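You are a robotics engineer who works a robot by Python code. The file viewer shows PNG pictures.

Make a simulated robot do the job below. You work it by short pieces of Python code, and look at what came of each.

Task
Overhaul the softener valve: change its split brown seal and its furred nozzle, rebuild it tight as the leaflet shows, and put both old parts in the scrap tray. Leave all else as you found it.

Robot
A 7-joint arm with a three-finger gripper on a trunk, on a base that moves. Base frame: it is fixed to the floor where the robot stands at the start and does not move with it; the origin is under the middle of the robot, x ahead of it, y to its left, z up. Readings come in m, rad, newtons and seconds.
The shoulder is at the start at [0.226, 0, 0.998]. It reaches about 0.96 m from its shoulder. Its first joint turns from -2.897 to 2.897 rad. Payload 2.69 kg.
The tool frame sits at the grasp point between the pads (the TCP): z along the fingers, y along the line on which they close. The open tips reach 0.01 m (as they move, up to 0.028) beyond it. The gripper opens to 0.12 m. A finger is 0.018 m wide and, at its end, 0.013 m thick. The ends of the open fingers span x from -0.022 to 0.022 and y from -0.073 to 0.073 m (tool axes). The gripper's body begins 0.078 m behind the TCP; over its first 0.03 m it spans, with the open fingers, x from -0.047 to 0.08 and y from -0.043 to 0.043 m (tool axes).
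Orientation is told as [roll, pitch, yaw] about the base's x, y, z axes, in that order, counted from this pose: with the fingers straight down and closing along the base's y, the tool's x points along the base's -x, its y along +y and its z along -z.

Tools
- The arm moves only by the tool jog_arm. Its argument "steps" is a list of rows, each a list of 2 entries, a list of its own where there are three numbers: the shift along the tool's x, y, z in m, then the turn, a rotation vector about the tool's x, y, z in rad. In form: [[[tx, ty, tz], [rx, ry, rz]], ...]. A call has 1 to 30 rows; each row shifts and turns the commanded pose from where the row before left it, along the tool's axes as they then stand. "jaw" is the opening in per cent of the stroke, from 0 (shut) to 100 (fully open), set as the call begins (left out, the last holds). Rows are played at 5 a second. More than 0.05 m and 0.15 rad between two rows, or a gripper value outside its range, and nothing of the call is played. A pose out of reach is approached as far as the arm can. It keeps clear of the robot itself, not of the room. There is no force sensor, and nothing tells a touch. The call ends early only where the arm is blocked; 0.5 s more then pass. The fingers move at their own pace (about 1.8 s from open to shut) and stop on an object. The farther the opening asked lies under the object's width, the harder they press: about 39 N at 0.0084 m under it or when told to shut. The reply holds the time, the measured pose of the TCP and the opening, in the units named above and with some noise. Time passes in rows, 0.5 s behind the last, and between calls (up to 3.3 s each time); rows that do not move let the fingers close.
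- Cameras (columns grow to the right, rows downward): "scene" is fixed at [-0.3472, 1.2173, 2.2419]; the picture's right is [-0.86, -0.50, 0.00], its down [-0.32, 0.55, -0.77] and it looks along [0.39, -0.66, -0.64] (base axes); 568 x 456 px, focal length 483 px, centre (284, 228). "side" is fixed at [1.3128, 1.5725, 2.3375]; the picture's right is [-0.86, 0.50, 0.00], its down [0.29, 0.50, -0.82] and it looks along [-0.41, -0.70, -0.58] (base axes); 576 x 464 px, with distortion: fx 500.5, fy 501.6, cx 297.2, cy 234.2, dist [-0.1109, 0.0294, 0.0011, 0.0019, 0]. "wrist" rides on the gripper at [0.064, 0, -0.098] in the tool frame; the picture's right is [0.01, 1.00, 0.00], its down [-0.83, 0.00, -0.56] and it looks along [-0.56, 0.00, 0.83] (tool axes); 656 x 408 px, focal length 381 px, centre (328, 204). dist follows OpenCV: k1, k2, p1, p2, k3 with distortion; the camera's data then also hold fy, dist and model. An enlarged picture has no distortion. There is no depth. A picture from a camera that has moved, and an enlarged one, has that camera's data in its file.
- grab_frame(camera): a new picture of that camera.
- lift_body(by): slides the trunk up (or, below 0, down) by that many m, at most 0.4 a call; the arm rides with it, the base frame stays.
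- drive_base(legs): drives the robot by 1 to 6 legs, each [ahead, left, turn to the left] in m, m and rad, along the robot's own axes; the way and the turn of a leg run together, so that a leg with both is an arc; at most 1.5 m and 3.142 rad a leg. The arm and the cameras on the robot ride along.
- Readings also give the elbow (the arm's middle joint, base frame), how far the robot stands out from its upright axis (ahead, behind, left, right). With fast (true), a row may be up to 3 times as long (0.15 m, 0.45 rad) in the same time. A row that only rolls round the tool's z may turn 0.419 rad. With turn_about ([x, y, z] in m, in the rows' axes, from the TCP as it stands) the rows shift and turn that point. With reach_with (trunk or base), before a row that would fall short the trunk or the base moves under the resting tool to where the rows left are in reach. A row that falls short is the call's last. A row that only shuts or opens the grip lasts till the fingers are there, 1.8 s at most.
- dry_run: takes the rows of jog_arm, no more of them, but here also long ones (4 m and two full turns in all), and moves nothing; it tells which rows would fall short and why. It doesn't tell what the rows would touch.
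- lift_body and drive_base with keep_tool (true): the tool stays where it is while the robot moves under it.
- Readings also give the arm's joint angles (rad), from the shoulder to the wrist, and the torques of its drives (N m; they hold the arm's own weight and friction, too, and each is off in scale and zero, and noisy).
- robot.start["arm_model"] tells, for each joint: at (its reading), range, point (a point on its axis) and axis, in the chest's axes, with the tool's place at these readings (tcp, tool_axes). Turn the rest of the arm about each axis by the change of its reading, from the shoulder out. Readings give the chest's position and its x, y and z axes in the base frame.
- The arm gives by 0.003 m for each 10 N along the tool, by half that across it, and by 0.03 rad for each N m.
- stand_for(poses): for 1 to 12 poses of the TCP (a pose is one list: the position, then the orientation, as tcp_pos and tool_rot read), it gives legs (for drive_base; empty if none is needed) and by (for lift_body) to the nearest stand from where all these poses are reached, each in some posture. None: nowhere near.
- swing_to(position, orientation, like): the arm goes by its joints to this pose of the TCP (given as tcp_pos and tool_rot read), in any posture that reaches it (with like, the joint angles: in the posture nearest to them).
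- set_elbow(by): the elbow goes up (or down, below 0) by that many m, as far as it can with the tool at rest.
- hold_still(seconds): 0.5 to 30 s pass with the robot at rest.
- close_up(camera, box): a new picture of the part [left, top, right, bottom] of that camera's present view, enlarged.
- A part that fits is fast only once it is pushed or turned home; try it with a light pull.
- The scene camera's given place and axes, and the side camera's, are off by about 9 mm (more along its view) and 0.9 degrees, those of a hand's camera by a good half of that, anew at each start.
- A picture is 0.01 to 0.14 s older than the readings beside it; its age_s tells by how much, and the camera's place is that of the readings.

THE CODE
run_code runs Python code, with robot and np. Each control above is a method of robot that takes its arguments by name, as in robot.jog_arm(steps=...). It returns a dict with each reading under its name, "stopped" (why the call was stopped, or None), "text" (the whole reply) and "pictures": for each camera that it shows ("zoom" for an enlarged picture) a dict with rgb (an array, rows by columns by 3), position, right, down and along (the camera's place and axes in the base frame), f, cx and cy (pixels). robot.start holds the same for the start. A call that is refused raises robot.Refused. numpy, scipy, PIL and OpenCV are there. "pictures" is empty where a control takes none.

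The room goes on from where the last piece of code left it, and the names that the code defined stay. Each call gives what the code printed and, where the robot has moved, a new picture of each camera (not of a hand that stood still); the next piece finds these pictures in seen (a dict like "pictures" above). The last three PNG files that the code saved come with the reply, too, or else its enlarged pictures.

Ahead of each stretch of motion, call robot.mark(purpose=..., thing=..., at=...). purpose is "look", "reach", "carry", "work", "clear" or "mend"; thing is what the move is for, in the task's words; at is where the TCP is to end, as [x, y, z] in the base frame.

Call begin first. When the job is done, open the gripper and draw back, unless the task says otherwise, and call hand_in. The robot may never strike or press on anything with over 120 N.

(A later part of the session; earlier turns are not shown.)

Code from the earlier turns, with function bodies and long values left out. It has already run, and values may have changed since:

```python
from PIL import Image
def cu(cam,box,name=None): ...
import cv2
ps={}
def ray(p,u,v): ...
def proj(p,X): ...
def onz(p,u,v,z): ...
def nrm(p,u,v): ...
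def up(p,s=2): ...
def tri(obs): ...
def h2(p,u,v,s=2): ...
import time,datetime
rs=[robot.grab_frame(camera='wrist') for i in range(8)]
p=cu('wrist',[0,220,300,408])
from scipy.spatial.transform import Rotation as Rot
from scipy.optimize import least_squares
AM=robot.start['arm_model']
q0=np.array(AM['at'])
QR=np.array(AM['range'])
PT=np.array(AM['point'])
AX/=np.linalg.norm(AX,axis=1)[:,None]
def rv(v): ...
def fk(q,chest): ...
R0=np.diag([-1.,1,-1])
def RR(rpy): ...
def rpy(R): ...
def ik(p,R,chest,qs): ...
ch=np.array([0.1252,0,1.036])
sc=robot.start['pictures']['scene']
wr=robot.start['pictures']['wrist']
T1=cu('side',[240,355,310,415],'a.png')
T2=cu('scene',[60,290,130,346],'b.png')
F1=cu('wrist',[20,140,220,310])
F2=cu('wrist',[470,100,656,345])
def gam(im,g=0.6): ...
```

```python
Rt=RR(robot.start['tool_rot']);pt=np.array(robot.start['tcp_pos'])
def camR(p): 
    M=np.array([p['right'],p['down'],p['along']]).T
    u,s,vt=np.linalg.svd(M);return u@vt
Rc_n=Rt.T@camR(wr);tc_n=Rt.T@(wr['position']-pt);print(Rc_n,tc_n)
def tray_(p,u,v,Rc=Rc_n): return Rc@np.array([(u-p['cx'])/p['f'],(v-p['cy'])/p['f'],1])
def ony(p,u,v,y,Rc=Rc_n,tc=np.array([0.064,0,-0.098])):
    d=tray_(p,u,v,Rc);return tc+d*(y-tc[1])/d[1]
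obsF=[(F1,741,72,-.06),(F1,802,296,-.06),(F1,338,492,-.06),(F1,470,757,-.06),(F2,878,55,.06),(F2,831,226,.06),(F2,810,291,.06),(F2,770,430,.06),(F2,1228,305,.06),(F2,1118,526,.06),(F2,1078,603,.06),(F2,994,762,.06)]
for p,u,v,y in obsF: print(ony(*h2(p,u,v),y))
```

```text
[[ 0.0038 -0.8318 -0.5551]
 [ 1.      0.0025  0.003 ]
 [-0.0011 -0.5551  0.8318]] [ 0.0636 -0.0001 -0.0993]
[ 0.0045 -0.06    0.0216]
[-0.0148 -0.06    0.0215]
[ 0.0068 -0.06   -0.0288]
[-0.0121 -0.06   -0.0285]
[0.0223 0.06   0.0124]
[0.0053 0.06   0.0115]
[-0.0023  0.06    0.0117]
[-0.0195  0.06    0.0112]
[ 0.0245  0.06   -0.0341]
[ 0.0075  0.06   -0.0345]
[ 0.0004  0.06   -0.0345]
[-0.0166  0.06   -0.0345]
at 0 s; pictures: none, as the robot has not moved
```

```python
from scipy.spatial.transform import Slerp
from scipy.interpolate import PchipInterpolator
import pickle
class St: pass
G=St();G.p=pt.copy();G.p[:]=[0.3085,0.3896,1.0366];G.R=RR([0,0,0]);G.last=robot.start;G.log=[]
V={}
def mosaic(n=3,cam='wrist'):
    f0=robot.grab_frame(camera=cam)['pictures'][cam]
    h,w=f0['rgb'].shape[:2];out=np.zeros((h*n,w*n,3),np.float32);wt=np.zeros((h*n,w*n,1),np.float32)
    bw,bh=w/n,h/n
    base=cv2.resize(f0['rgb'],(w*n,h*n),interpolation=cv2.INTER_CUBIC).astype(np.float32)
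    for i in range(n):
        for j in range(n):
            p=cu(cam,[int(np.floor(i*bw)),int(np.floor(j*bh)),int(np.ceil((i+1)*bw)),int(np.ceil((j+1)*bh))])
            s=f0['f']*n/p['f']
            A=np.array([[s,0,f0['cx']*n-0.5-s*(p['cx']-0.5)],[0,s,f0['cy']*n-0.5-s*(p['cy']-0.5)]])
            a=cv2.warpAffine(p['rgb'].astype(np.float32),A,(w*n,h*n),flags=cv2.INTER_CUBIC,borderMode=cv2.BORDER_REPLICATE)
            m=cv2.warpAffine(np.ones((h,w),np.float32),A,(w*n,h*n))[...,None]
            g=(base*m).sum((0,1))/(a*m).sum((0,1))
            out+=a*g*m;wt+=m
    out=(out+1e-3*base)/(wt+1e-3)
    d=dict(f0);d.update(rgb=np.clip(out,0,255).astype(np.uint8),f=f0['f']*n,cx=f0['cx']*n,cy=f0['cy']*n)
    return d
def snap(name,n=3,save='a.png'):
    d=mosaic(n);d['read']={k:G.last[k] for k in ('tcp_pos','tool_rot','gripper_width','joint angles')};V[name]=d
    if save: Image.fromarray(gam(d['rgb'],0.8)).save(save)
    return d
def Ry(yaw): return RR([0,0,yaw])
def rows_to(poses,p=None,R=None):
    p=G.p.copy() if p is None else p;R=G.R.copy() if R is None else R;rows=[]
    for pn,Rn in poses:
        rows.append([(R.T@(pn-p)).tolist(),Rot.from_matrix(R.T@Rn).as_rotvec().tolist()]);p,R=np.array(pn),Rn
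    return rows
def report(r):
    G.last=r;G.log.append({k:v for k,v in r.items() if k not in('pictures','text')})
    e=np.array(r['tcp_pos'])-G.p;er=Rot.from_matrix(RR(r['tool_rot'])@G.R.T).as_rotvec()
    print('t',r['time_s'],'tcp',r['tcp_pos'],'rot',r['tool_rot'],'w',r['gripper_width'],'err',np.round(e*1000,1),np.round(er,3),'STOP' if r['stopped'] else '',r['stopped'] or '')
    print('   q',r['joint angles'],'tq',r['joint torques'])
def play(poses,jaw=None,**kw):
    for i in range(0,len(poses),30):
        ch_=poses[i:i+30];a=dict(steps=rows_to(ch_),**kw)
        if jaw is not None and i==0: a['jaw']=float(jaw)
        r=robot.jog_arm(**a);G.p,G.R=np.array(ch_[-1][0],float),ch_[-1][1].copy()
        report(r)
        if r['stopped']: print(r['text']);return r
    return r
def path(wps,v=0.04,w=0.13,blend=0.02,vend=None):
    # wps: list of (p,R); corners rounded, speed eased at both ends
    P=[G.p.copy()];Rs=[G.R.copy()];S=[0.]
    for p,R in wps:
        p=np.array(p,float);ang=Rot.from_matrix(Rs[-1].T@R).magnitude()
        S.append(S[-1]+max(np.linalg.norm(p-P[-1])/v,ang/w,1e-6));P.append(p);Rs.append(R)
    P=np.array(P);S=np.array(S);sl=Slerp(S,Rot.from_matrix(np.array(Rs)))
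    n=int(np.ceil(S[-1]+1.0-1e-6));n=max(n,1)
    sp=np.ones(n)
    if n>2: sp[0]=0.6;sp[-1]=0.4
    s=np.cumsum(sp)/sp.sum()*S[-1];s[-1]=S[-1]
    out=[]
    for k,x in enumerate(s):
        b=min(blend/v,x,S[-1]-x);xs=np.linspace(x-b,x+b,9)
        p=np.array([np.interp(xs,S,P[:,i]).mean() for i in range(3)])
        out.append((p,sl([min(x,S[-1])]).as_matrix()[0]))
    return out
def dry(poses):
    print(robot.dry_run(steps=rows_to(poses[:30]))['text'])
snap('v0',save=None)
dry(path([([0.433,0.234,1.065],Ry(0))]))
print(robot.stand_for(poses=[[0.583,0.125,1.12,0,0,0],[0.98,0.11,0.91,0,0,0],[0.81,0.56,0.93,0,0,0],[0.97,-0.02,0.91,0,0,0]])['text'])
```

```text
every row is in reach
legs: [[0.225, 0.15, 0.0]]
by: 0.0
at 0 s; pictures: scene, wrist, side, 072_zoom.png, 073_zoom.png, 074_zoom.png
```

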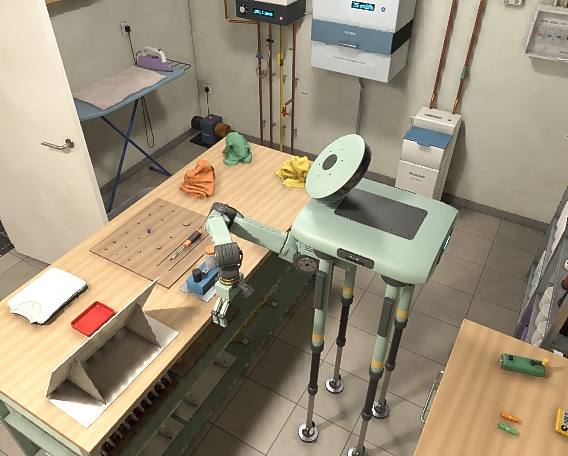

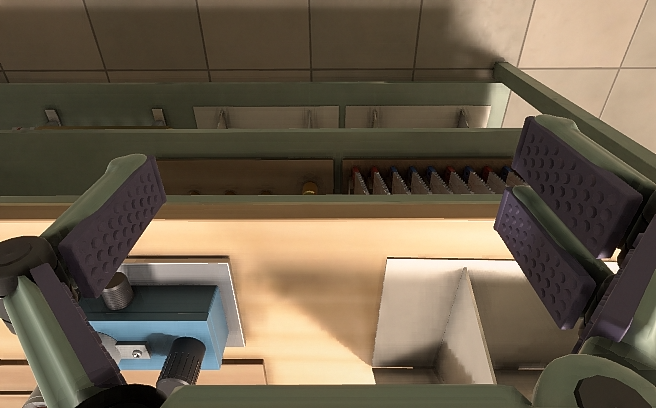

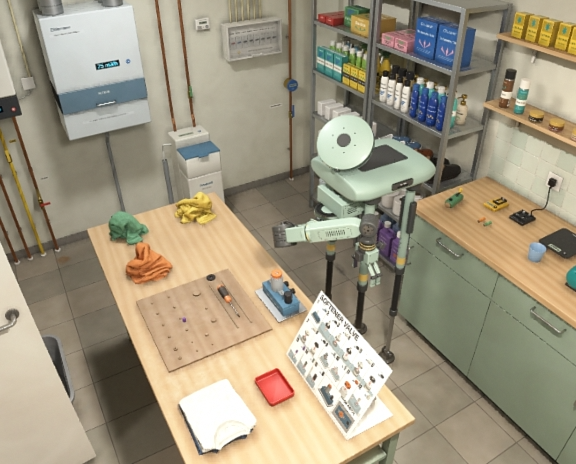

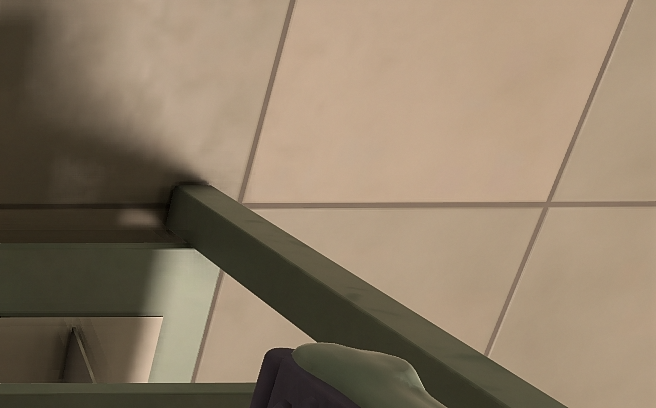

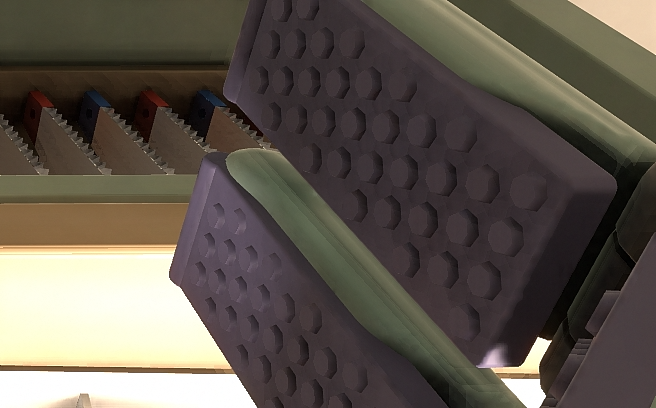

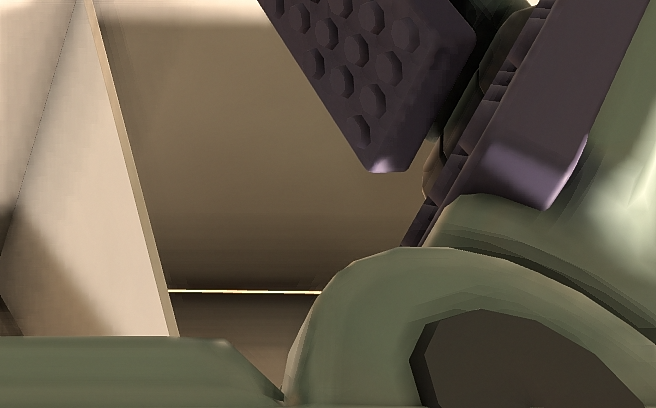

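```python
robot.mark(purpose='reach',thing='black nozzle cap of the softener valve',at=[0.583,0.264,1.09])
r=play(path([([0.42,0.222,1.055],Ry(0))]))
d=snap('v1');print(d['position'],d['right'],d['along'],r['chest position'],r['robot x, y, heading'],r['elbow'])
```

```text
t 1.8 tcp [0.4203, 0.223, 1.0579] rot [0.003, 0.002, 0.002] w 0.1201 err [0.3 1.  2.9] [0.003 0.002 0.002]  
   q [0.333, 1.92, -0.853, 2.108, -0.86, 1.93, -1.101] tq [-1.0, 13.37, 5.71, -4.51, -0.03, -0.11, 0.01]
[0.357  0.2222 1.1561] [-0.0067  1.      0.0046] [ 0.5545  0.0075 -0.8321] [0.1249, 0.0002, 0.9982] [-0.0001, 0.0018, 0.003] [0.5474, -0.0815, 1.145]
at 2 s; pictures: scene, wrist, side, a.png
```

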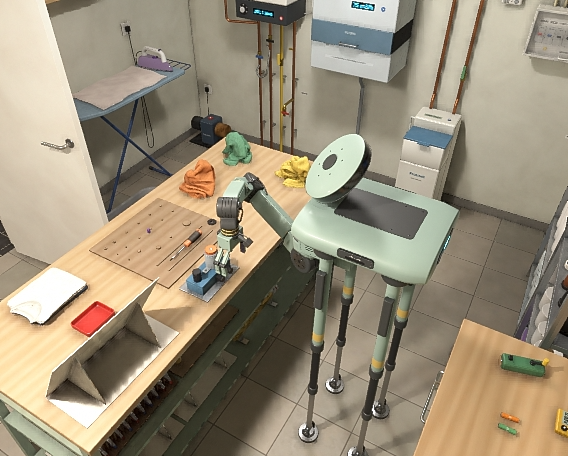

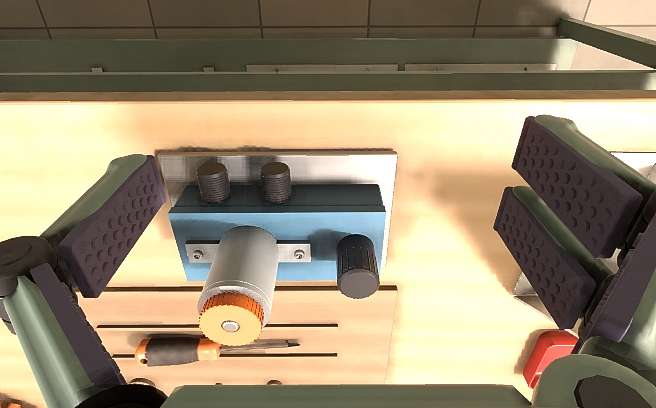

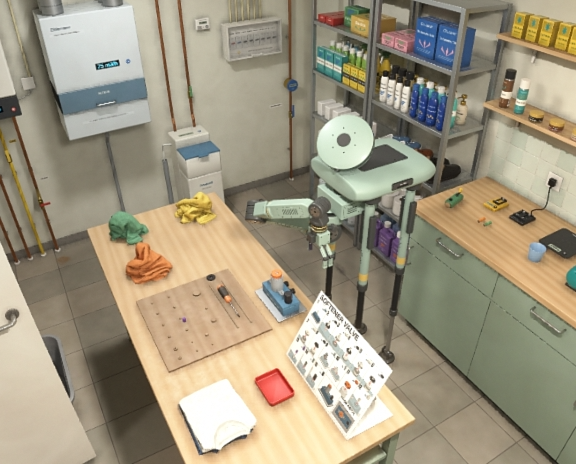

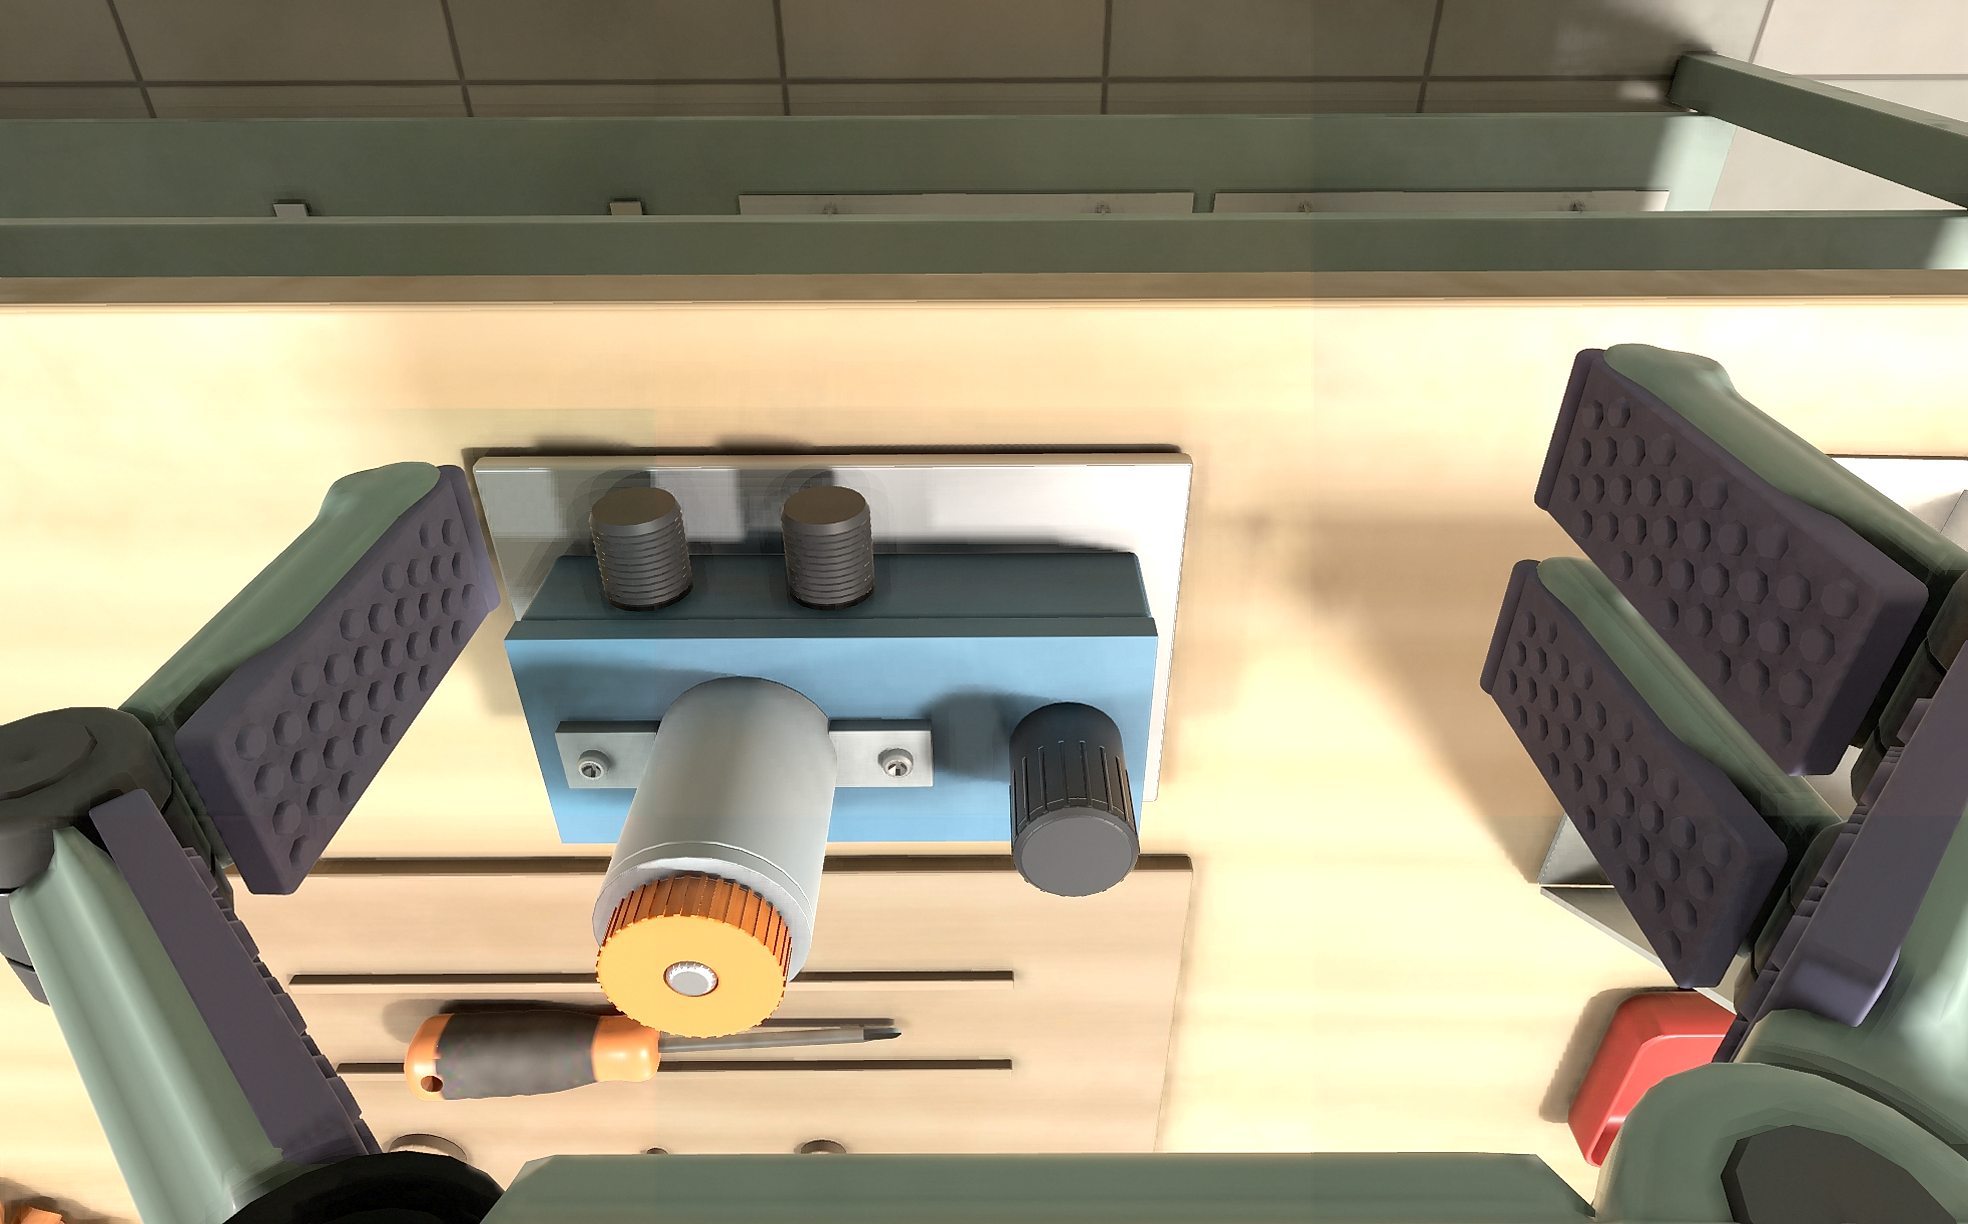

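```python
r=robot.lift_body(by=0.035);G.p[2]+=0.035;report(r);print(r['text'])
r=robot.drive_base(legs=[[0.16,0.04,0]]);G.p+=[0.16,0.04,0];report(r);print(r['text'])
d=snap('v2');print(d['position'],d['right'],d['along'])
```

```text
t 2.8 tcp [0.4214, 0.2232, 1.0917] rot [0.001, 0.0, -0.001] w 0.1201 err [1.4 1.2 1.7] [ 0.001 -0.    -0.001]  
   q [0.34, 1.936, -0.857, 2.098, -0.852, 1.927, -1.11] tq [-0.53, 13.1, 6.34, -4.48, 0.01, -0.05, -0.06]
time_s: 2.8
tcp_pos: [0.4214, 0.2232, 1.0917]
tool_rot: [0.001, 0.0, -0.001]
gripper_width: 0.1201
joint angles: [0.34, 1.936, -0.857, 2.098, -0.852, 1.927, -1.11]
joint torques: [-0.53, 13.1, 6.34, -4.48, 0.01, -0.05, -0.06]
elbow: [0.5457, -0.0835, 1.1821]
trunk travel left (down, up): [-0.61, 0.003]
robot x, y, heading: [-0.0001, 0.0018, 0.003]
stands out: [0.621, 0.306, 0.306, 0.306]
chest position: [0.1268, -0.0008, 1.0307]
chest axes: [[1.0, 0.0, -0.0002], [0.0, 1.0, 0.0], [0.0002, 0.0, 1.0]]
t 4.5 tcp [0.5796, 0.2638, 1.0915] rot [0.002, 0.0, 0.004] w 0.1201 err [-0.4  1.8  1.5] [0.002 0.    0.004]  
   q [0.34, 1.937, -0.857, 2.098, -0.852, 1.927, -1.11] tq [-0.68, 12.59, 5.92, -4.32, -0.11, -0.18, -0.08]
time_s: 4.5
tcp_pos: [0.5796, 0.2638, 1.0915]
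tool_rot: [0.002, 0.0, 0.004]
gripper_width: 0.1201
joint angles: [0.34, 1.937, -0.857, 2.098, -0.852, 1.927, -1.11]
joint torques: [-0.68, 12.59, 5.92, -4.32, -0.11, -0.18, -0.08]
elbow: [0.7023, -0.0413, 1.1811]
trunk travel left (down, up): [-0.607, 0.006]
robot x, y, heading: [0.1609, 0.0382, 0.008]
stands out: [0.621, 0.306, 0.306, 0.306]
chest position: [0.286, 0.0403, 1.0302]
chest axes: [[1.0, 0.0039, -0.0004], [-0.0039, 1.0, -0.0002], [0.0004, 0.0002, 1.0]]
[0.5156 0.2643 1.1912] [-0.0077  1.      0.0011] [ 0.5549  0.0052 -0.8318]
at 4 s; pictures: scene, wrist, side, a.png
```

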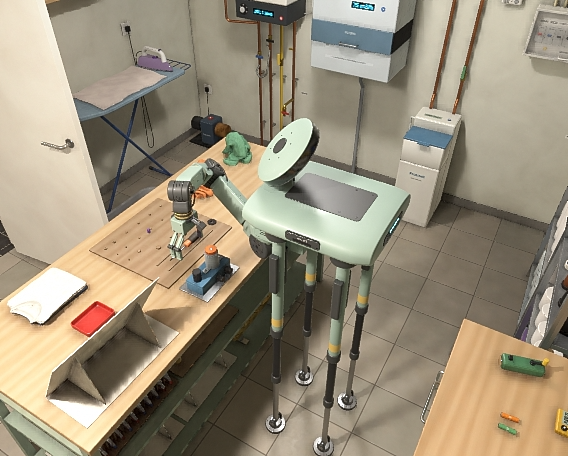

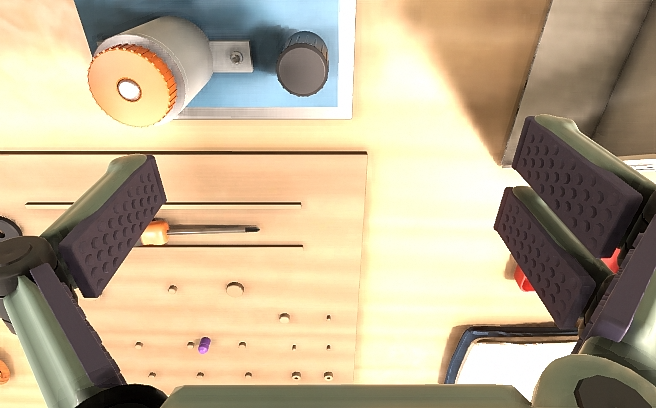

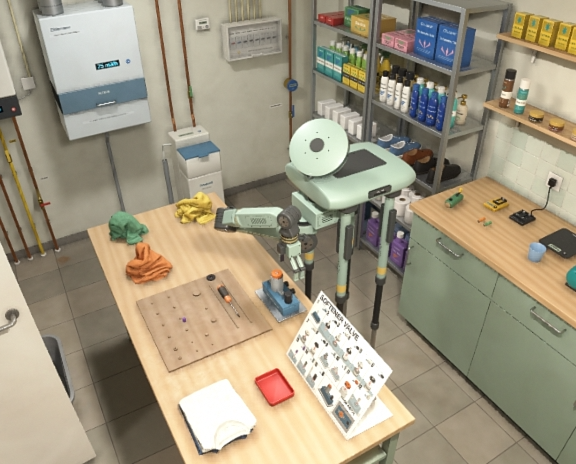

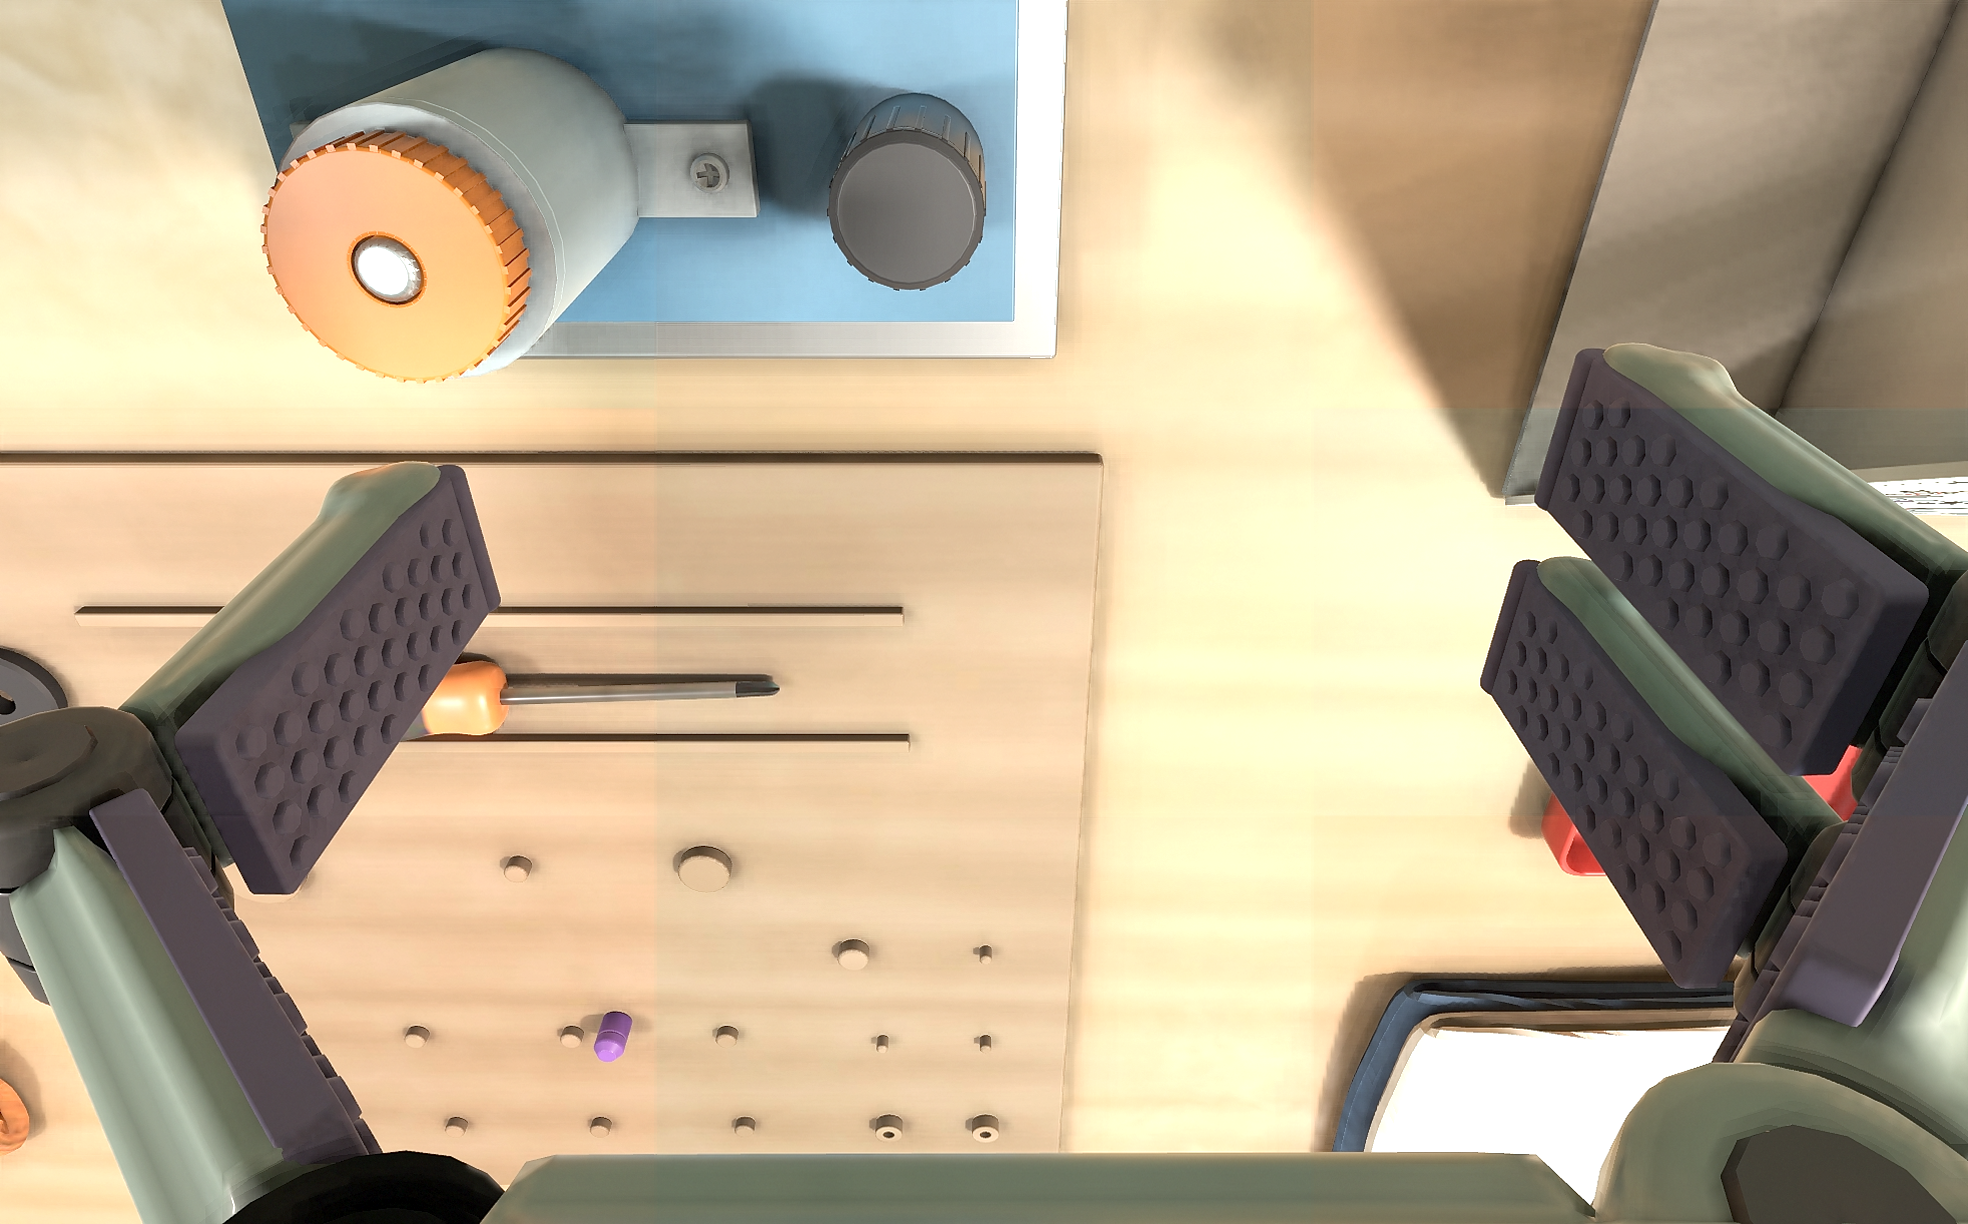

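```python
G.p=np.array([0.5796,0.2640,1.0915]);G.R=Ry(0.004)
def spin(p1,yaw0,yaw1,w=0.40,v=0.04):
    # vertical tool: roll from yaw0 to yaw1 while moving to p1
    p0=G.p.copy();p1=np.array(p1,float);d=np.linalg.norm(p1-p0)
    n=int(np.ceil(max(abs(yaw1-yaw0)/w,d/v)+1-1e-6));sp=np.ones(n)
    if n>2: sp[0]=.6;sp[-1]=.4
    s=np.cumsum(sp)/sp.sum()
    return [(p0+(p1-p0)*x,Ry(yaw0+(yaw1-yaw0)*x)) for x in s]
robot.mark(purpose='reach',thing='black nozzle cap of the softener valve',at=[0.578,0.248,0.975])
r=play(spin([0.578,0.255,1.075],0.004,-np.pi/2,w=0.145))
d=snap('v3',save='a.png');print(d['position'],d['right'],d['along'])
r=play(spin([0.578,0.25,1.05],-np.pi/2,-np.pi,w=0.145),jaw=60)
d=snap('v4',save='b.png');print(d['position'],d['right'],d['along'])
```

```text
t 7.3 tcp [0.5782, 0.2551, 1.0756] rot [-0.002, -0.002, -1.57] w 0.1201 err [0.2 0.1 0.6] [-0.002  0.002  0.001]  
   q [0.475, 2.026, -0.906, 2.152, -0.806, 1.796, 0.36] tq [-1.08, 12.07, 5.81, -4.88, -0.15, -0.12, -0.09]
[0.5794 0.3206 1.1754] [ 1.      0.0067 -0.0029] [ 0.0014 -0.5558 -0.8314]
t 10.1 tcp [0.5785, 0.2506, 1.051] rot [0.0, -0.001, -3.137] w 0.0723 err [0.5 0.6 1. ] [-0.     0.001  0.005]  
   q [0.503, 2.002, -0.937, 2.22, -0.838, 1.745, 1.93] tq [-0.08, 11.72, 5.57, -4.82, -0.07, -0.13, 0.01]
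[0.6431 0.2504 1.1499] [ 0.0066 -1.     -0.0002] [-0.5571 -0.0036 -0.8304]
at 10 s; pictures: scene, wrist, side, a.png, b.png
```

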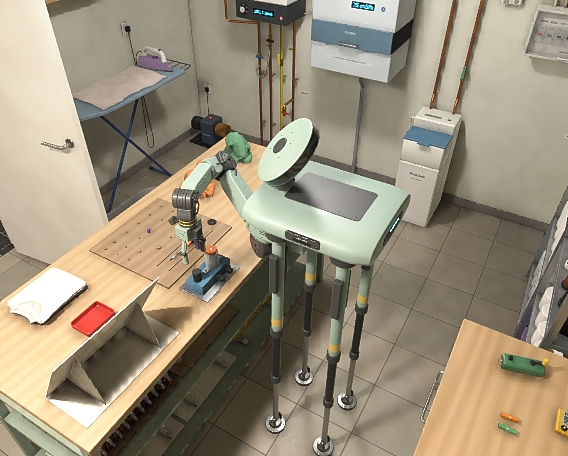

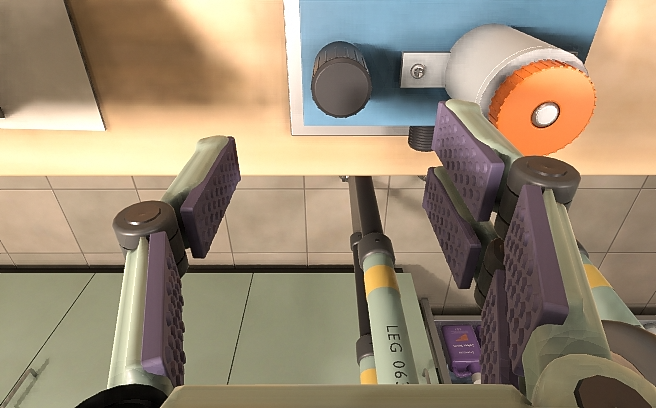

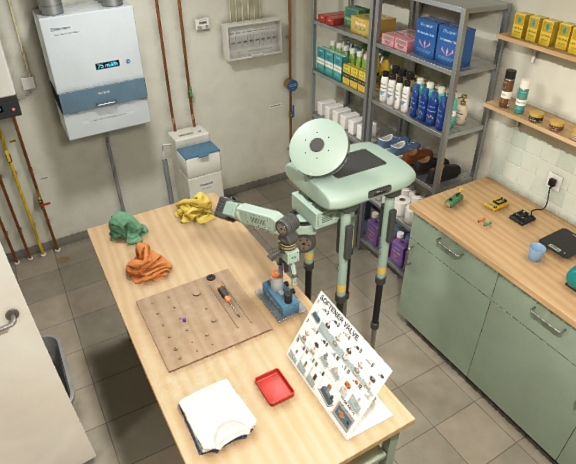

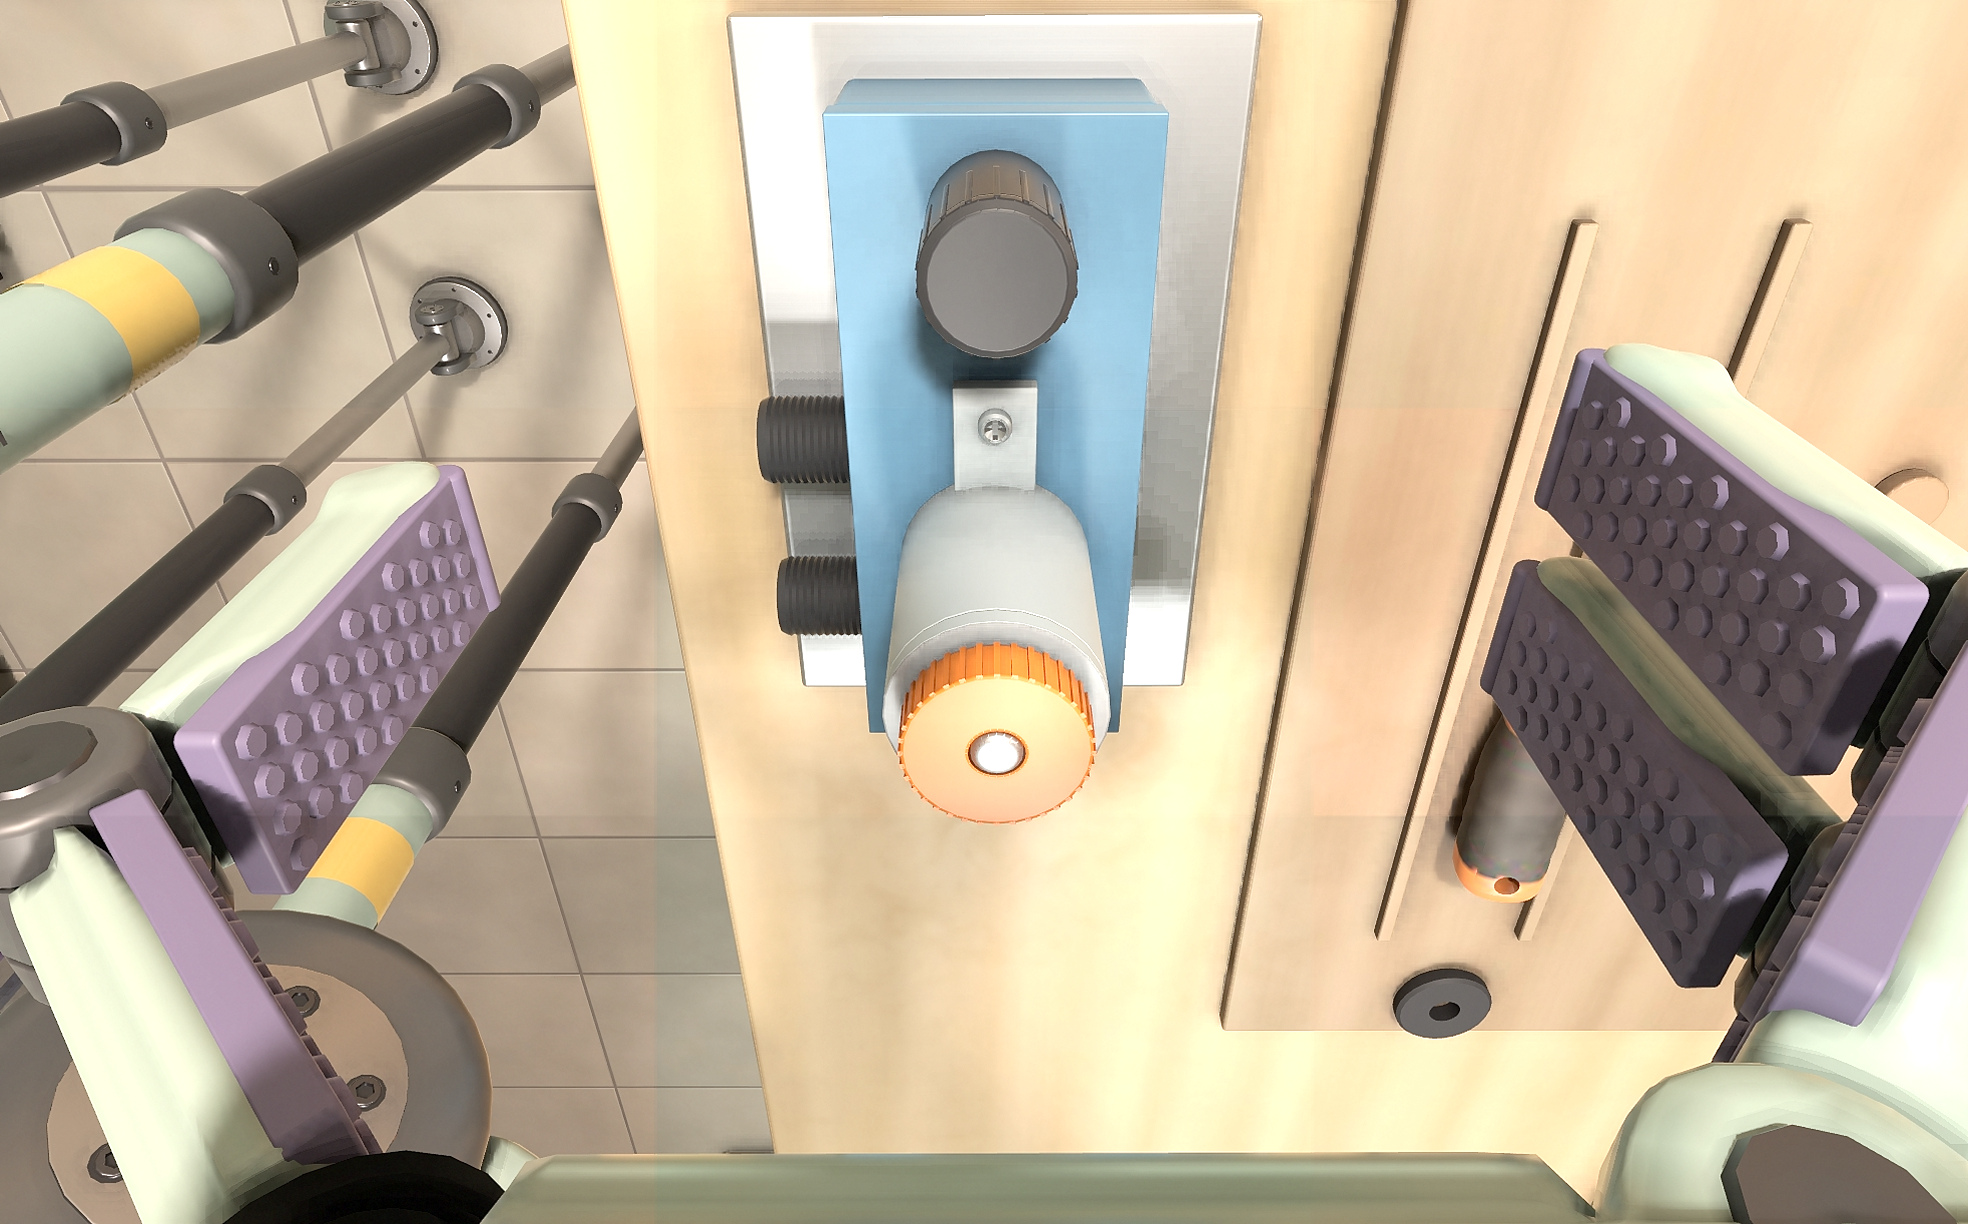

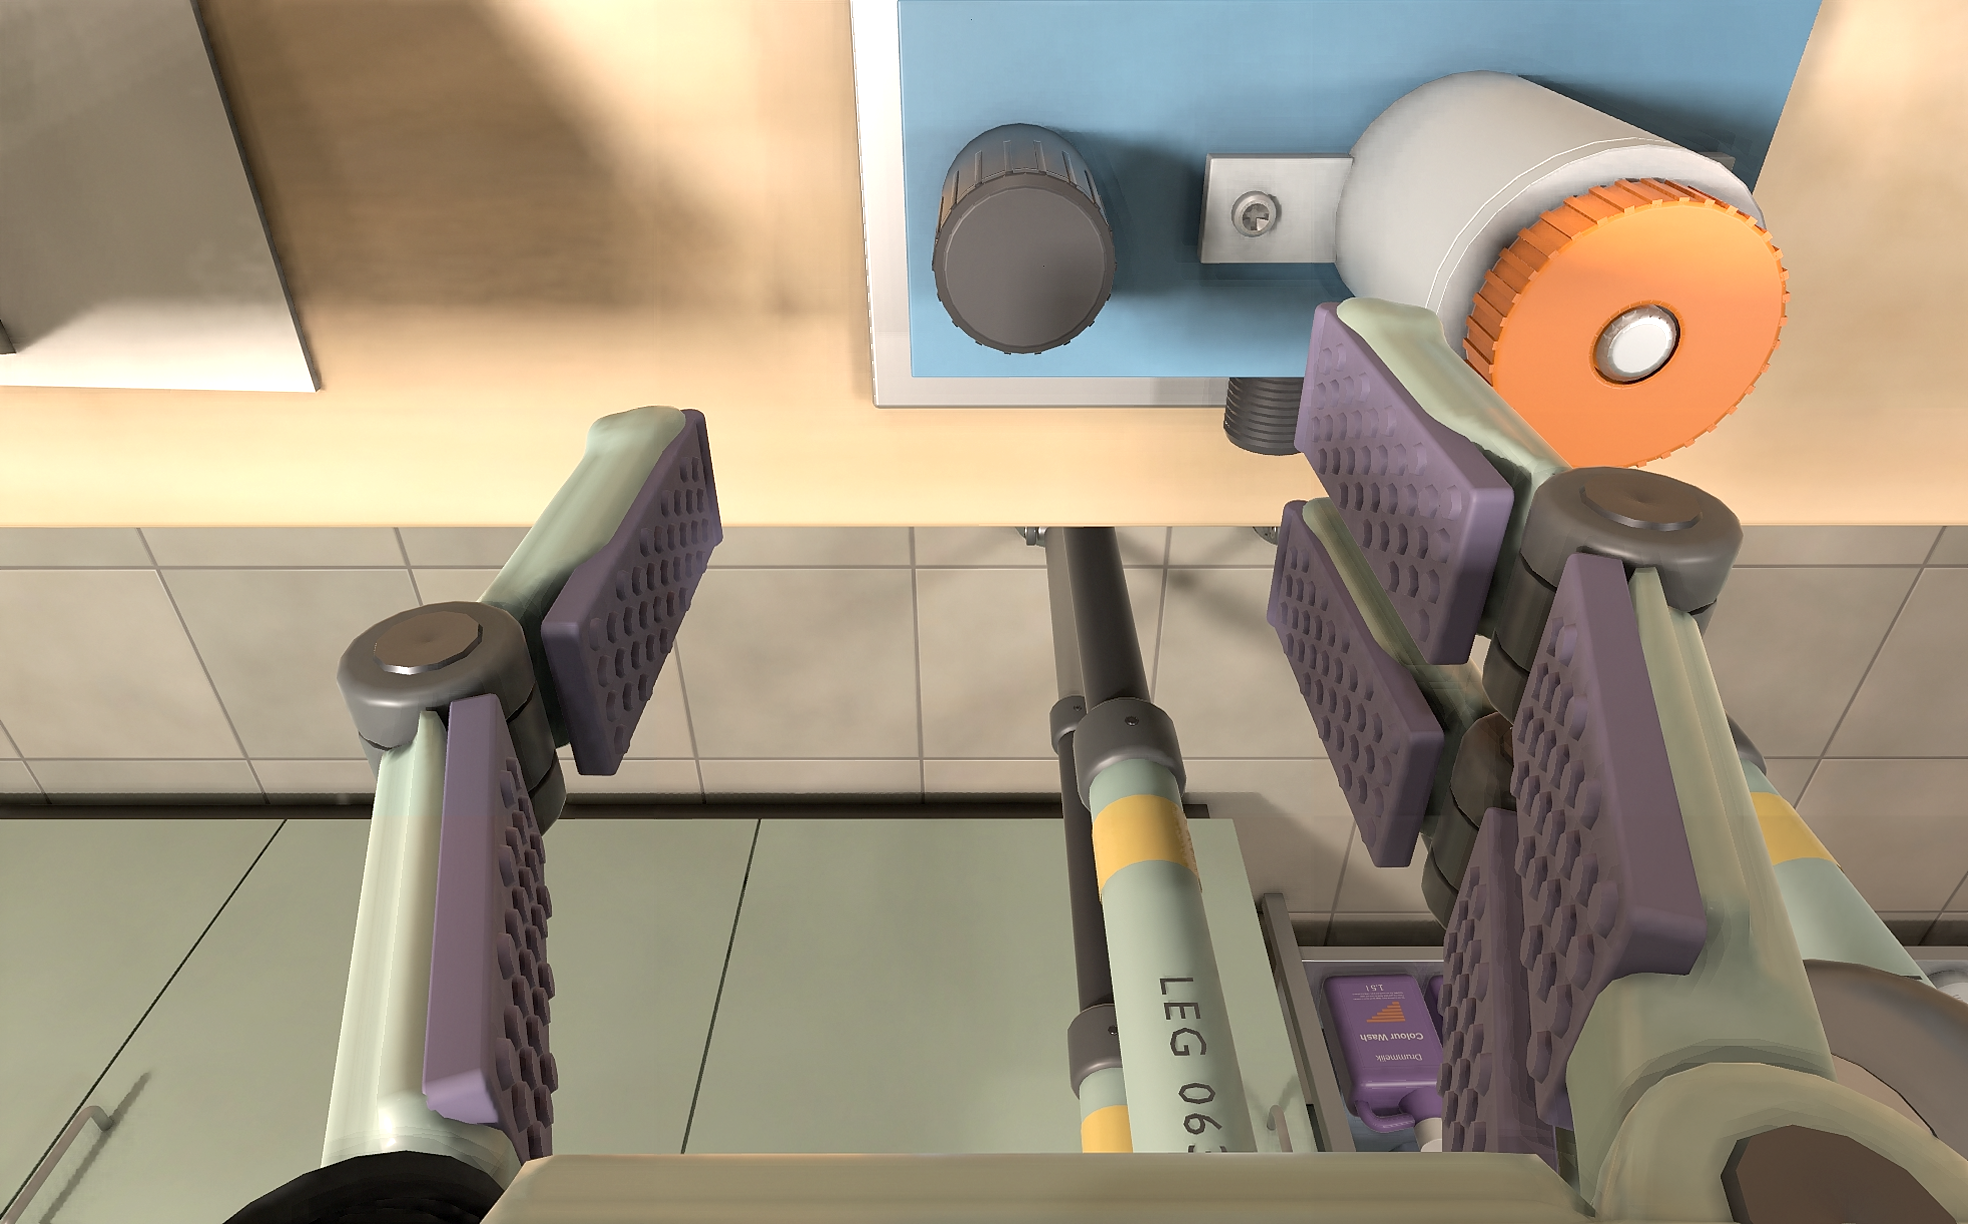

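```python
RcN=np.array([[0.005,-0.8318,-0.5551],[1,0.003,0.004],[-0.001,-0.5551,0.8318]]);u_,s_,vt_=np.linalg.svd(RcN);RcN=u_@vt_
# nominal mount from all readings
Rs=[];ts=[]
for k,d in V.items():
    R=RR(d['read']['tool_rot']);Rs.append(R.T@camR(d));ts.append(R.T@(d['position']-np.array(d['read']['tcp_pos'])))
print(np.array(ts));RcN=Rot.from_matrix(np.array(Rs)).mean().as_matrix();tcN=np.mean(ts,0);print(RcN,tcN)
print((Rot.from_matrix(np.array(Rs))*Rot.from_matrix(RcN).inv()).as_rotvec())
def toolpose(d):
    # mean of the two noisy readings
    R1=RR(d['read']['tool_rot']);p1=np.array(d['read']['tcp_pos'])
    R2=camR(d)@RcN.T;p2=d['position']-R2@tcN
    return (p1+p2)/2,Rot.from_matrix(np.array([R1,R2])).mean().as_matrix()
def z0(u,v): return (984+((u+.5)/2-711.8)/826.7*V['v0']['f'],612+((v+.5)/2+34.7)/826.7*V['v0']['f'])
OB={'A':dict(v0=z0(897,437),v1=(1157,636),v3=(824,114),v4=(912,376)),'B':dict(v0=z0(953,649),v2=(1015,321),v3=(1168,113)),
'C':dict(v1=(505,639),v3=(869,732)),'D':dict(v1=(562,843),v3=(1119,732)),
'E':dict(v0=z0(630,543),v1=(931,731),v2=(750,123),v3=(953,389),v4=(1202,263)),'F':dict(v0=z0(653,601),v1=(933,786),v2=(756,217),v3=(1037,389),v4=(1208,157)),
'scr':dict(v1=(898,767),v2=(707,175),v3=(995,431),v4=(1256,216)),'rod':dict(v1=(690,979),v2=(382,271),v3=(997,755),v4=(1642,345)),
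'cap':dict(v1=(1076,851),v2=(907,212),v3=(997,277),v4=(1024,262)),'brd':dict(v0=z0(1143,624),v1=(1192,868),v2=(1102,463)),
'rail1':dict(v1=(1013,986),v2=(903,625),v3=(1577,224)),'rail2':dict(v1=(1012,1074),v2=(910,750),v3=(1812,224)),'tip':dict(v1=(901,1033),v2=(779,688))}
OB['rail1']['v3']=(1597,224)
names=list(OB);vn=list(V)
FING=[((.0087,-.06,0),F1,741,72),((-.0087,-.06,0),F1,802,296),((.0087,-.06,1),F1,338,492),((-.0087,-.06,1),F1,470,757),((.0217,.06,0),F2,878,55),((.0043,.06,0),F2,831,226),((-.0043,.06,0),F2,810,291),((-.0217,.06,0),F2,770,430),((.0217,.06,1),F2,1228,305),((.0043,.06,1),F2,1118,526),((-.0043,.06,1),F2,1078,603),((-.0217,.06,1),F2,994,762)]
def mk(d,p,R,Rc,tc):
    M=R@Rc;return dict(position=p+R@tc,right=M[:,0],down=M[:,1],along=M[:,2],f=d['f'],cx=d['cx'],cy=d['cy'])
TP={k:toolpose(V[k]) for k in vn}
def res(x,wf=0.3):
    Rc=rv(x[:3])@RcN;tc=tcN+x[3:6];out=[]
    cams={}
    for i,k in enumerate(vn):
        e=x[7+6*i:13+6*i];cams[k]=mk(V[k],TP[k][0]+e[:3],rv(e[3:])@TP[k][1],Rc,tc);out+=list(e[:3]/0.0005)+list(e[3:]/0.0015)
    X=x[7+6*len(vn):].reshape(-1,3)
    for n,P in zip(names,X):
        for k,uv in OB[n].items(): out+=list((proj(cams[k],P)-np.array(uv)-.5)/1.0)
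    for (a,b,c),F,u,v in FING:
        out+=list((proj(mk(F,np.zeros(3),np.eye(3),Rc,tc),[a,b,0.010 if c==0 else x[6]])-np.array([u+.5,v+.5])/2)*wf)
    return np.array(out)
X0=np.array([tri([(V[k],*uv) for k,uv in OB[n].items()])[0] for n in names])
s=least_squares(res,np.r_[np.zeros(6),-0.035,np.zeros(6*len(vn)),X0.ravel()],x_scale=0.001)
x=s.x;print('cam',x[:7],'rms',np.sqrt(np.mean(s.fun**2)));print(x[7:7+6*len(vn)].reshape(-1,6))
for n,P in zip(names,x[7+6*len(vn):].reshape(-1,3)): print(n,P)
print(s.fun[-24:]/0.3);cov=np.linalg.inv(s.jac.T@s.jac);print(np.sqrt(np.diag(cov))[:7])
Rc=rv(x[:3])@RcN;tc=tcN+x[3:6];print(tc)
```

```text
[[ 0.0636 -0.0001 -0.0993]
 [ 0.0635 -0.0004 -0.0981]
 [ 0.064   0.001  -0.0997]
 [ 0.0653  0.0011 -0.0999]
 [ 0.0645  0.0005 -0.099 ]]
[[ 0.0041 -0.8316 -0.5553]
 [ 1.      0.0033  0.0024]
 [-0.0001 -0.5553  0.8316]] [ 0.0642  0.0004 -0.0992]
[[-0.001   0.0003  0.0003]
 [-0.0014 -0.0011 -0.0007]
 [ 0.0011  0.0005  0.0003]
 [ 0.001   0.0015 -0.0019]
 [ 0.0003 -0.0012  0.002 ]]
cam [ 0.0009  0.005   0.0088 -0.0004 -0.0023 -0.0042 -0.0365] rms 0.8305961055261353
[[ 0.0002 -0.      0.0002 -0.0007 -0.0001  0.0004]
 [-0.0001  0.0001  0.0005  0.0009 -0.0008 -0.0007]
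 [-0.0008  0.     -0.0004 -0.0002 -0.0007 -0.0003]
 [ 0.0005 -0.0001  0.      0.0001  0.0004  0.0007]
 [ 0.0002 -0.0001 -0.0003 -0.0001  0.0003  0.0002]]
A [0.5396 0.2699 0.8973]
B [0.6186 0.27   0.8974]
C [0.5394 0.0867 0.8975]
D [0.619  0.0862 0.8969]
E [0.5682 0.2056 0.9036]
F [0.5899 0.2056 0.9034]
scr [0.579  0.1954 0.9072]
rod [0.5791 0.1505 0.9828]
cap [0.5793 0.2454 0.9407]
brd [0.6866 0.3021 0.8445]
rail1 [0.7484 0.2326 0.8506]
rail2 [0.8086 0.2327 0.8504]
tip [0.7748 0.1852 0.8537]
[-5.7267 -2.2075 -5.6271 -7.215   5.6778  5.4692  1.6545  1.4816  5.6529 -3.6174  4.2979 -5.4803  3.8474 -1.1318  3.935  -3.6263 -4.6025  4.3586 -3.2425
 -0.2109 -5.6752  5.59   -2.7309  3.2189]
[0.0013 0.0017 0.0019 0.0002 0.0003 0.0004 0.0004]
[ 0.0638 -0.0018 -0.1034]
at 10 s; pictures: none, as the robot has not moved
```

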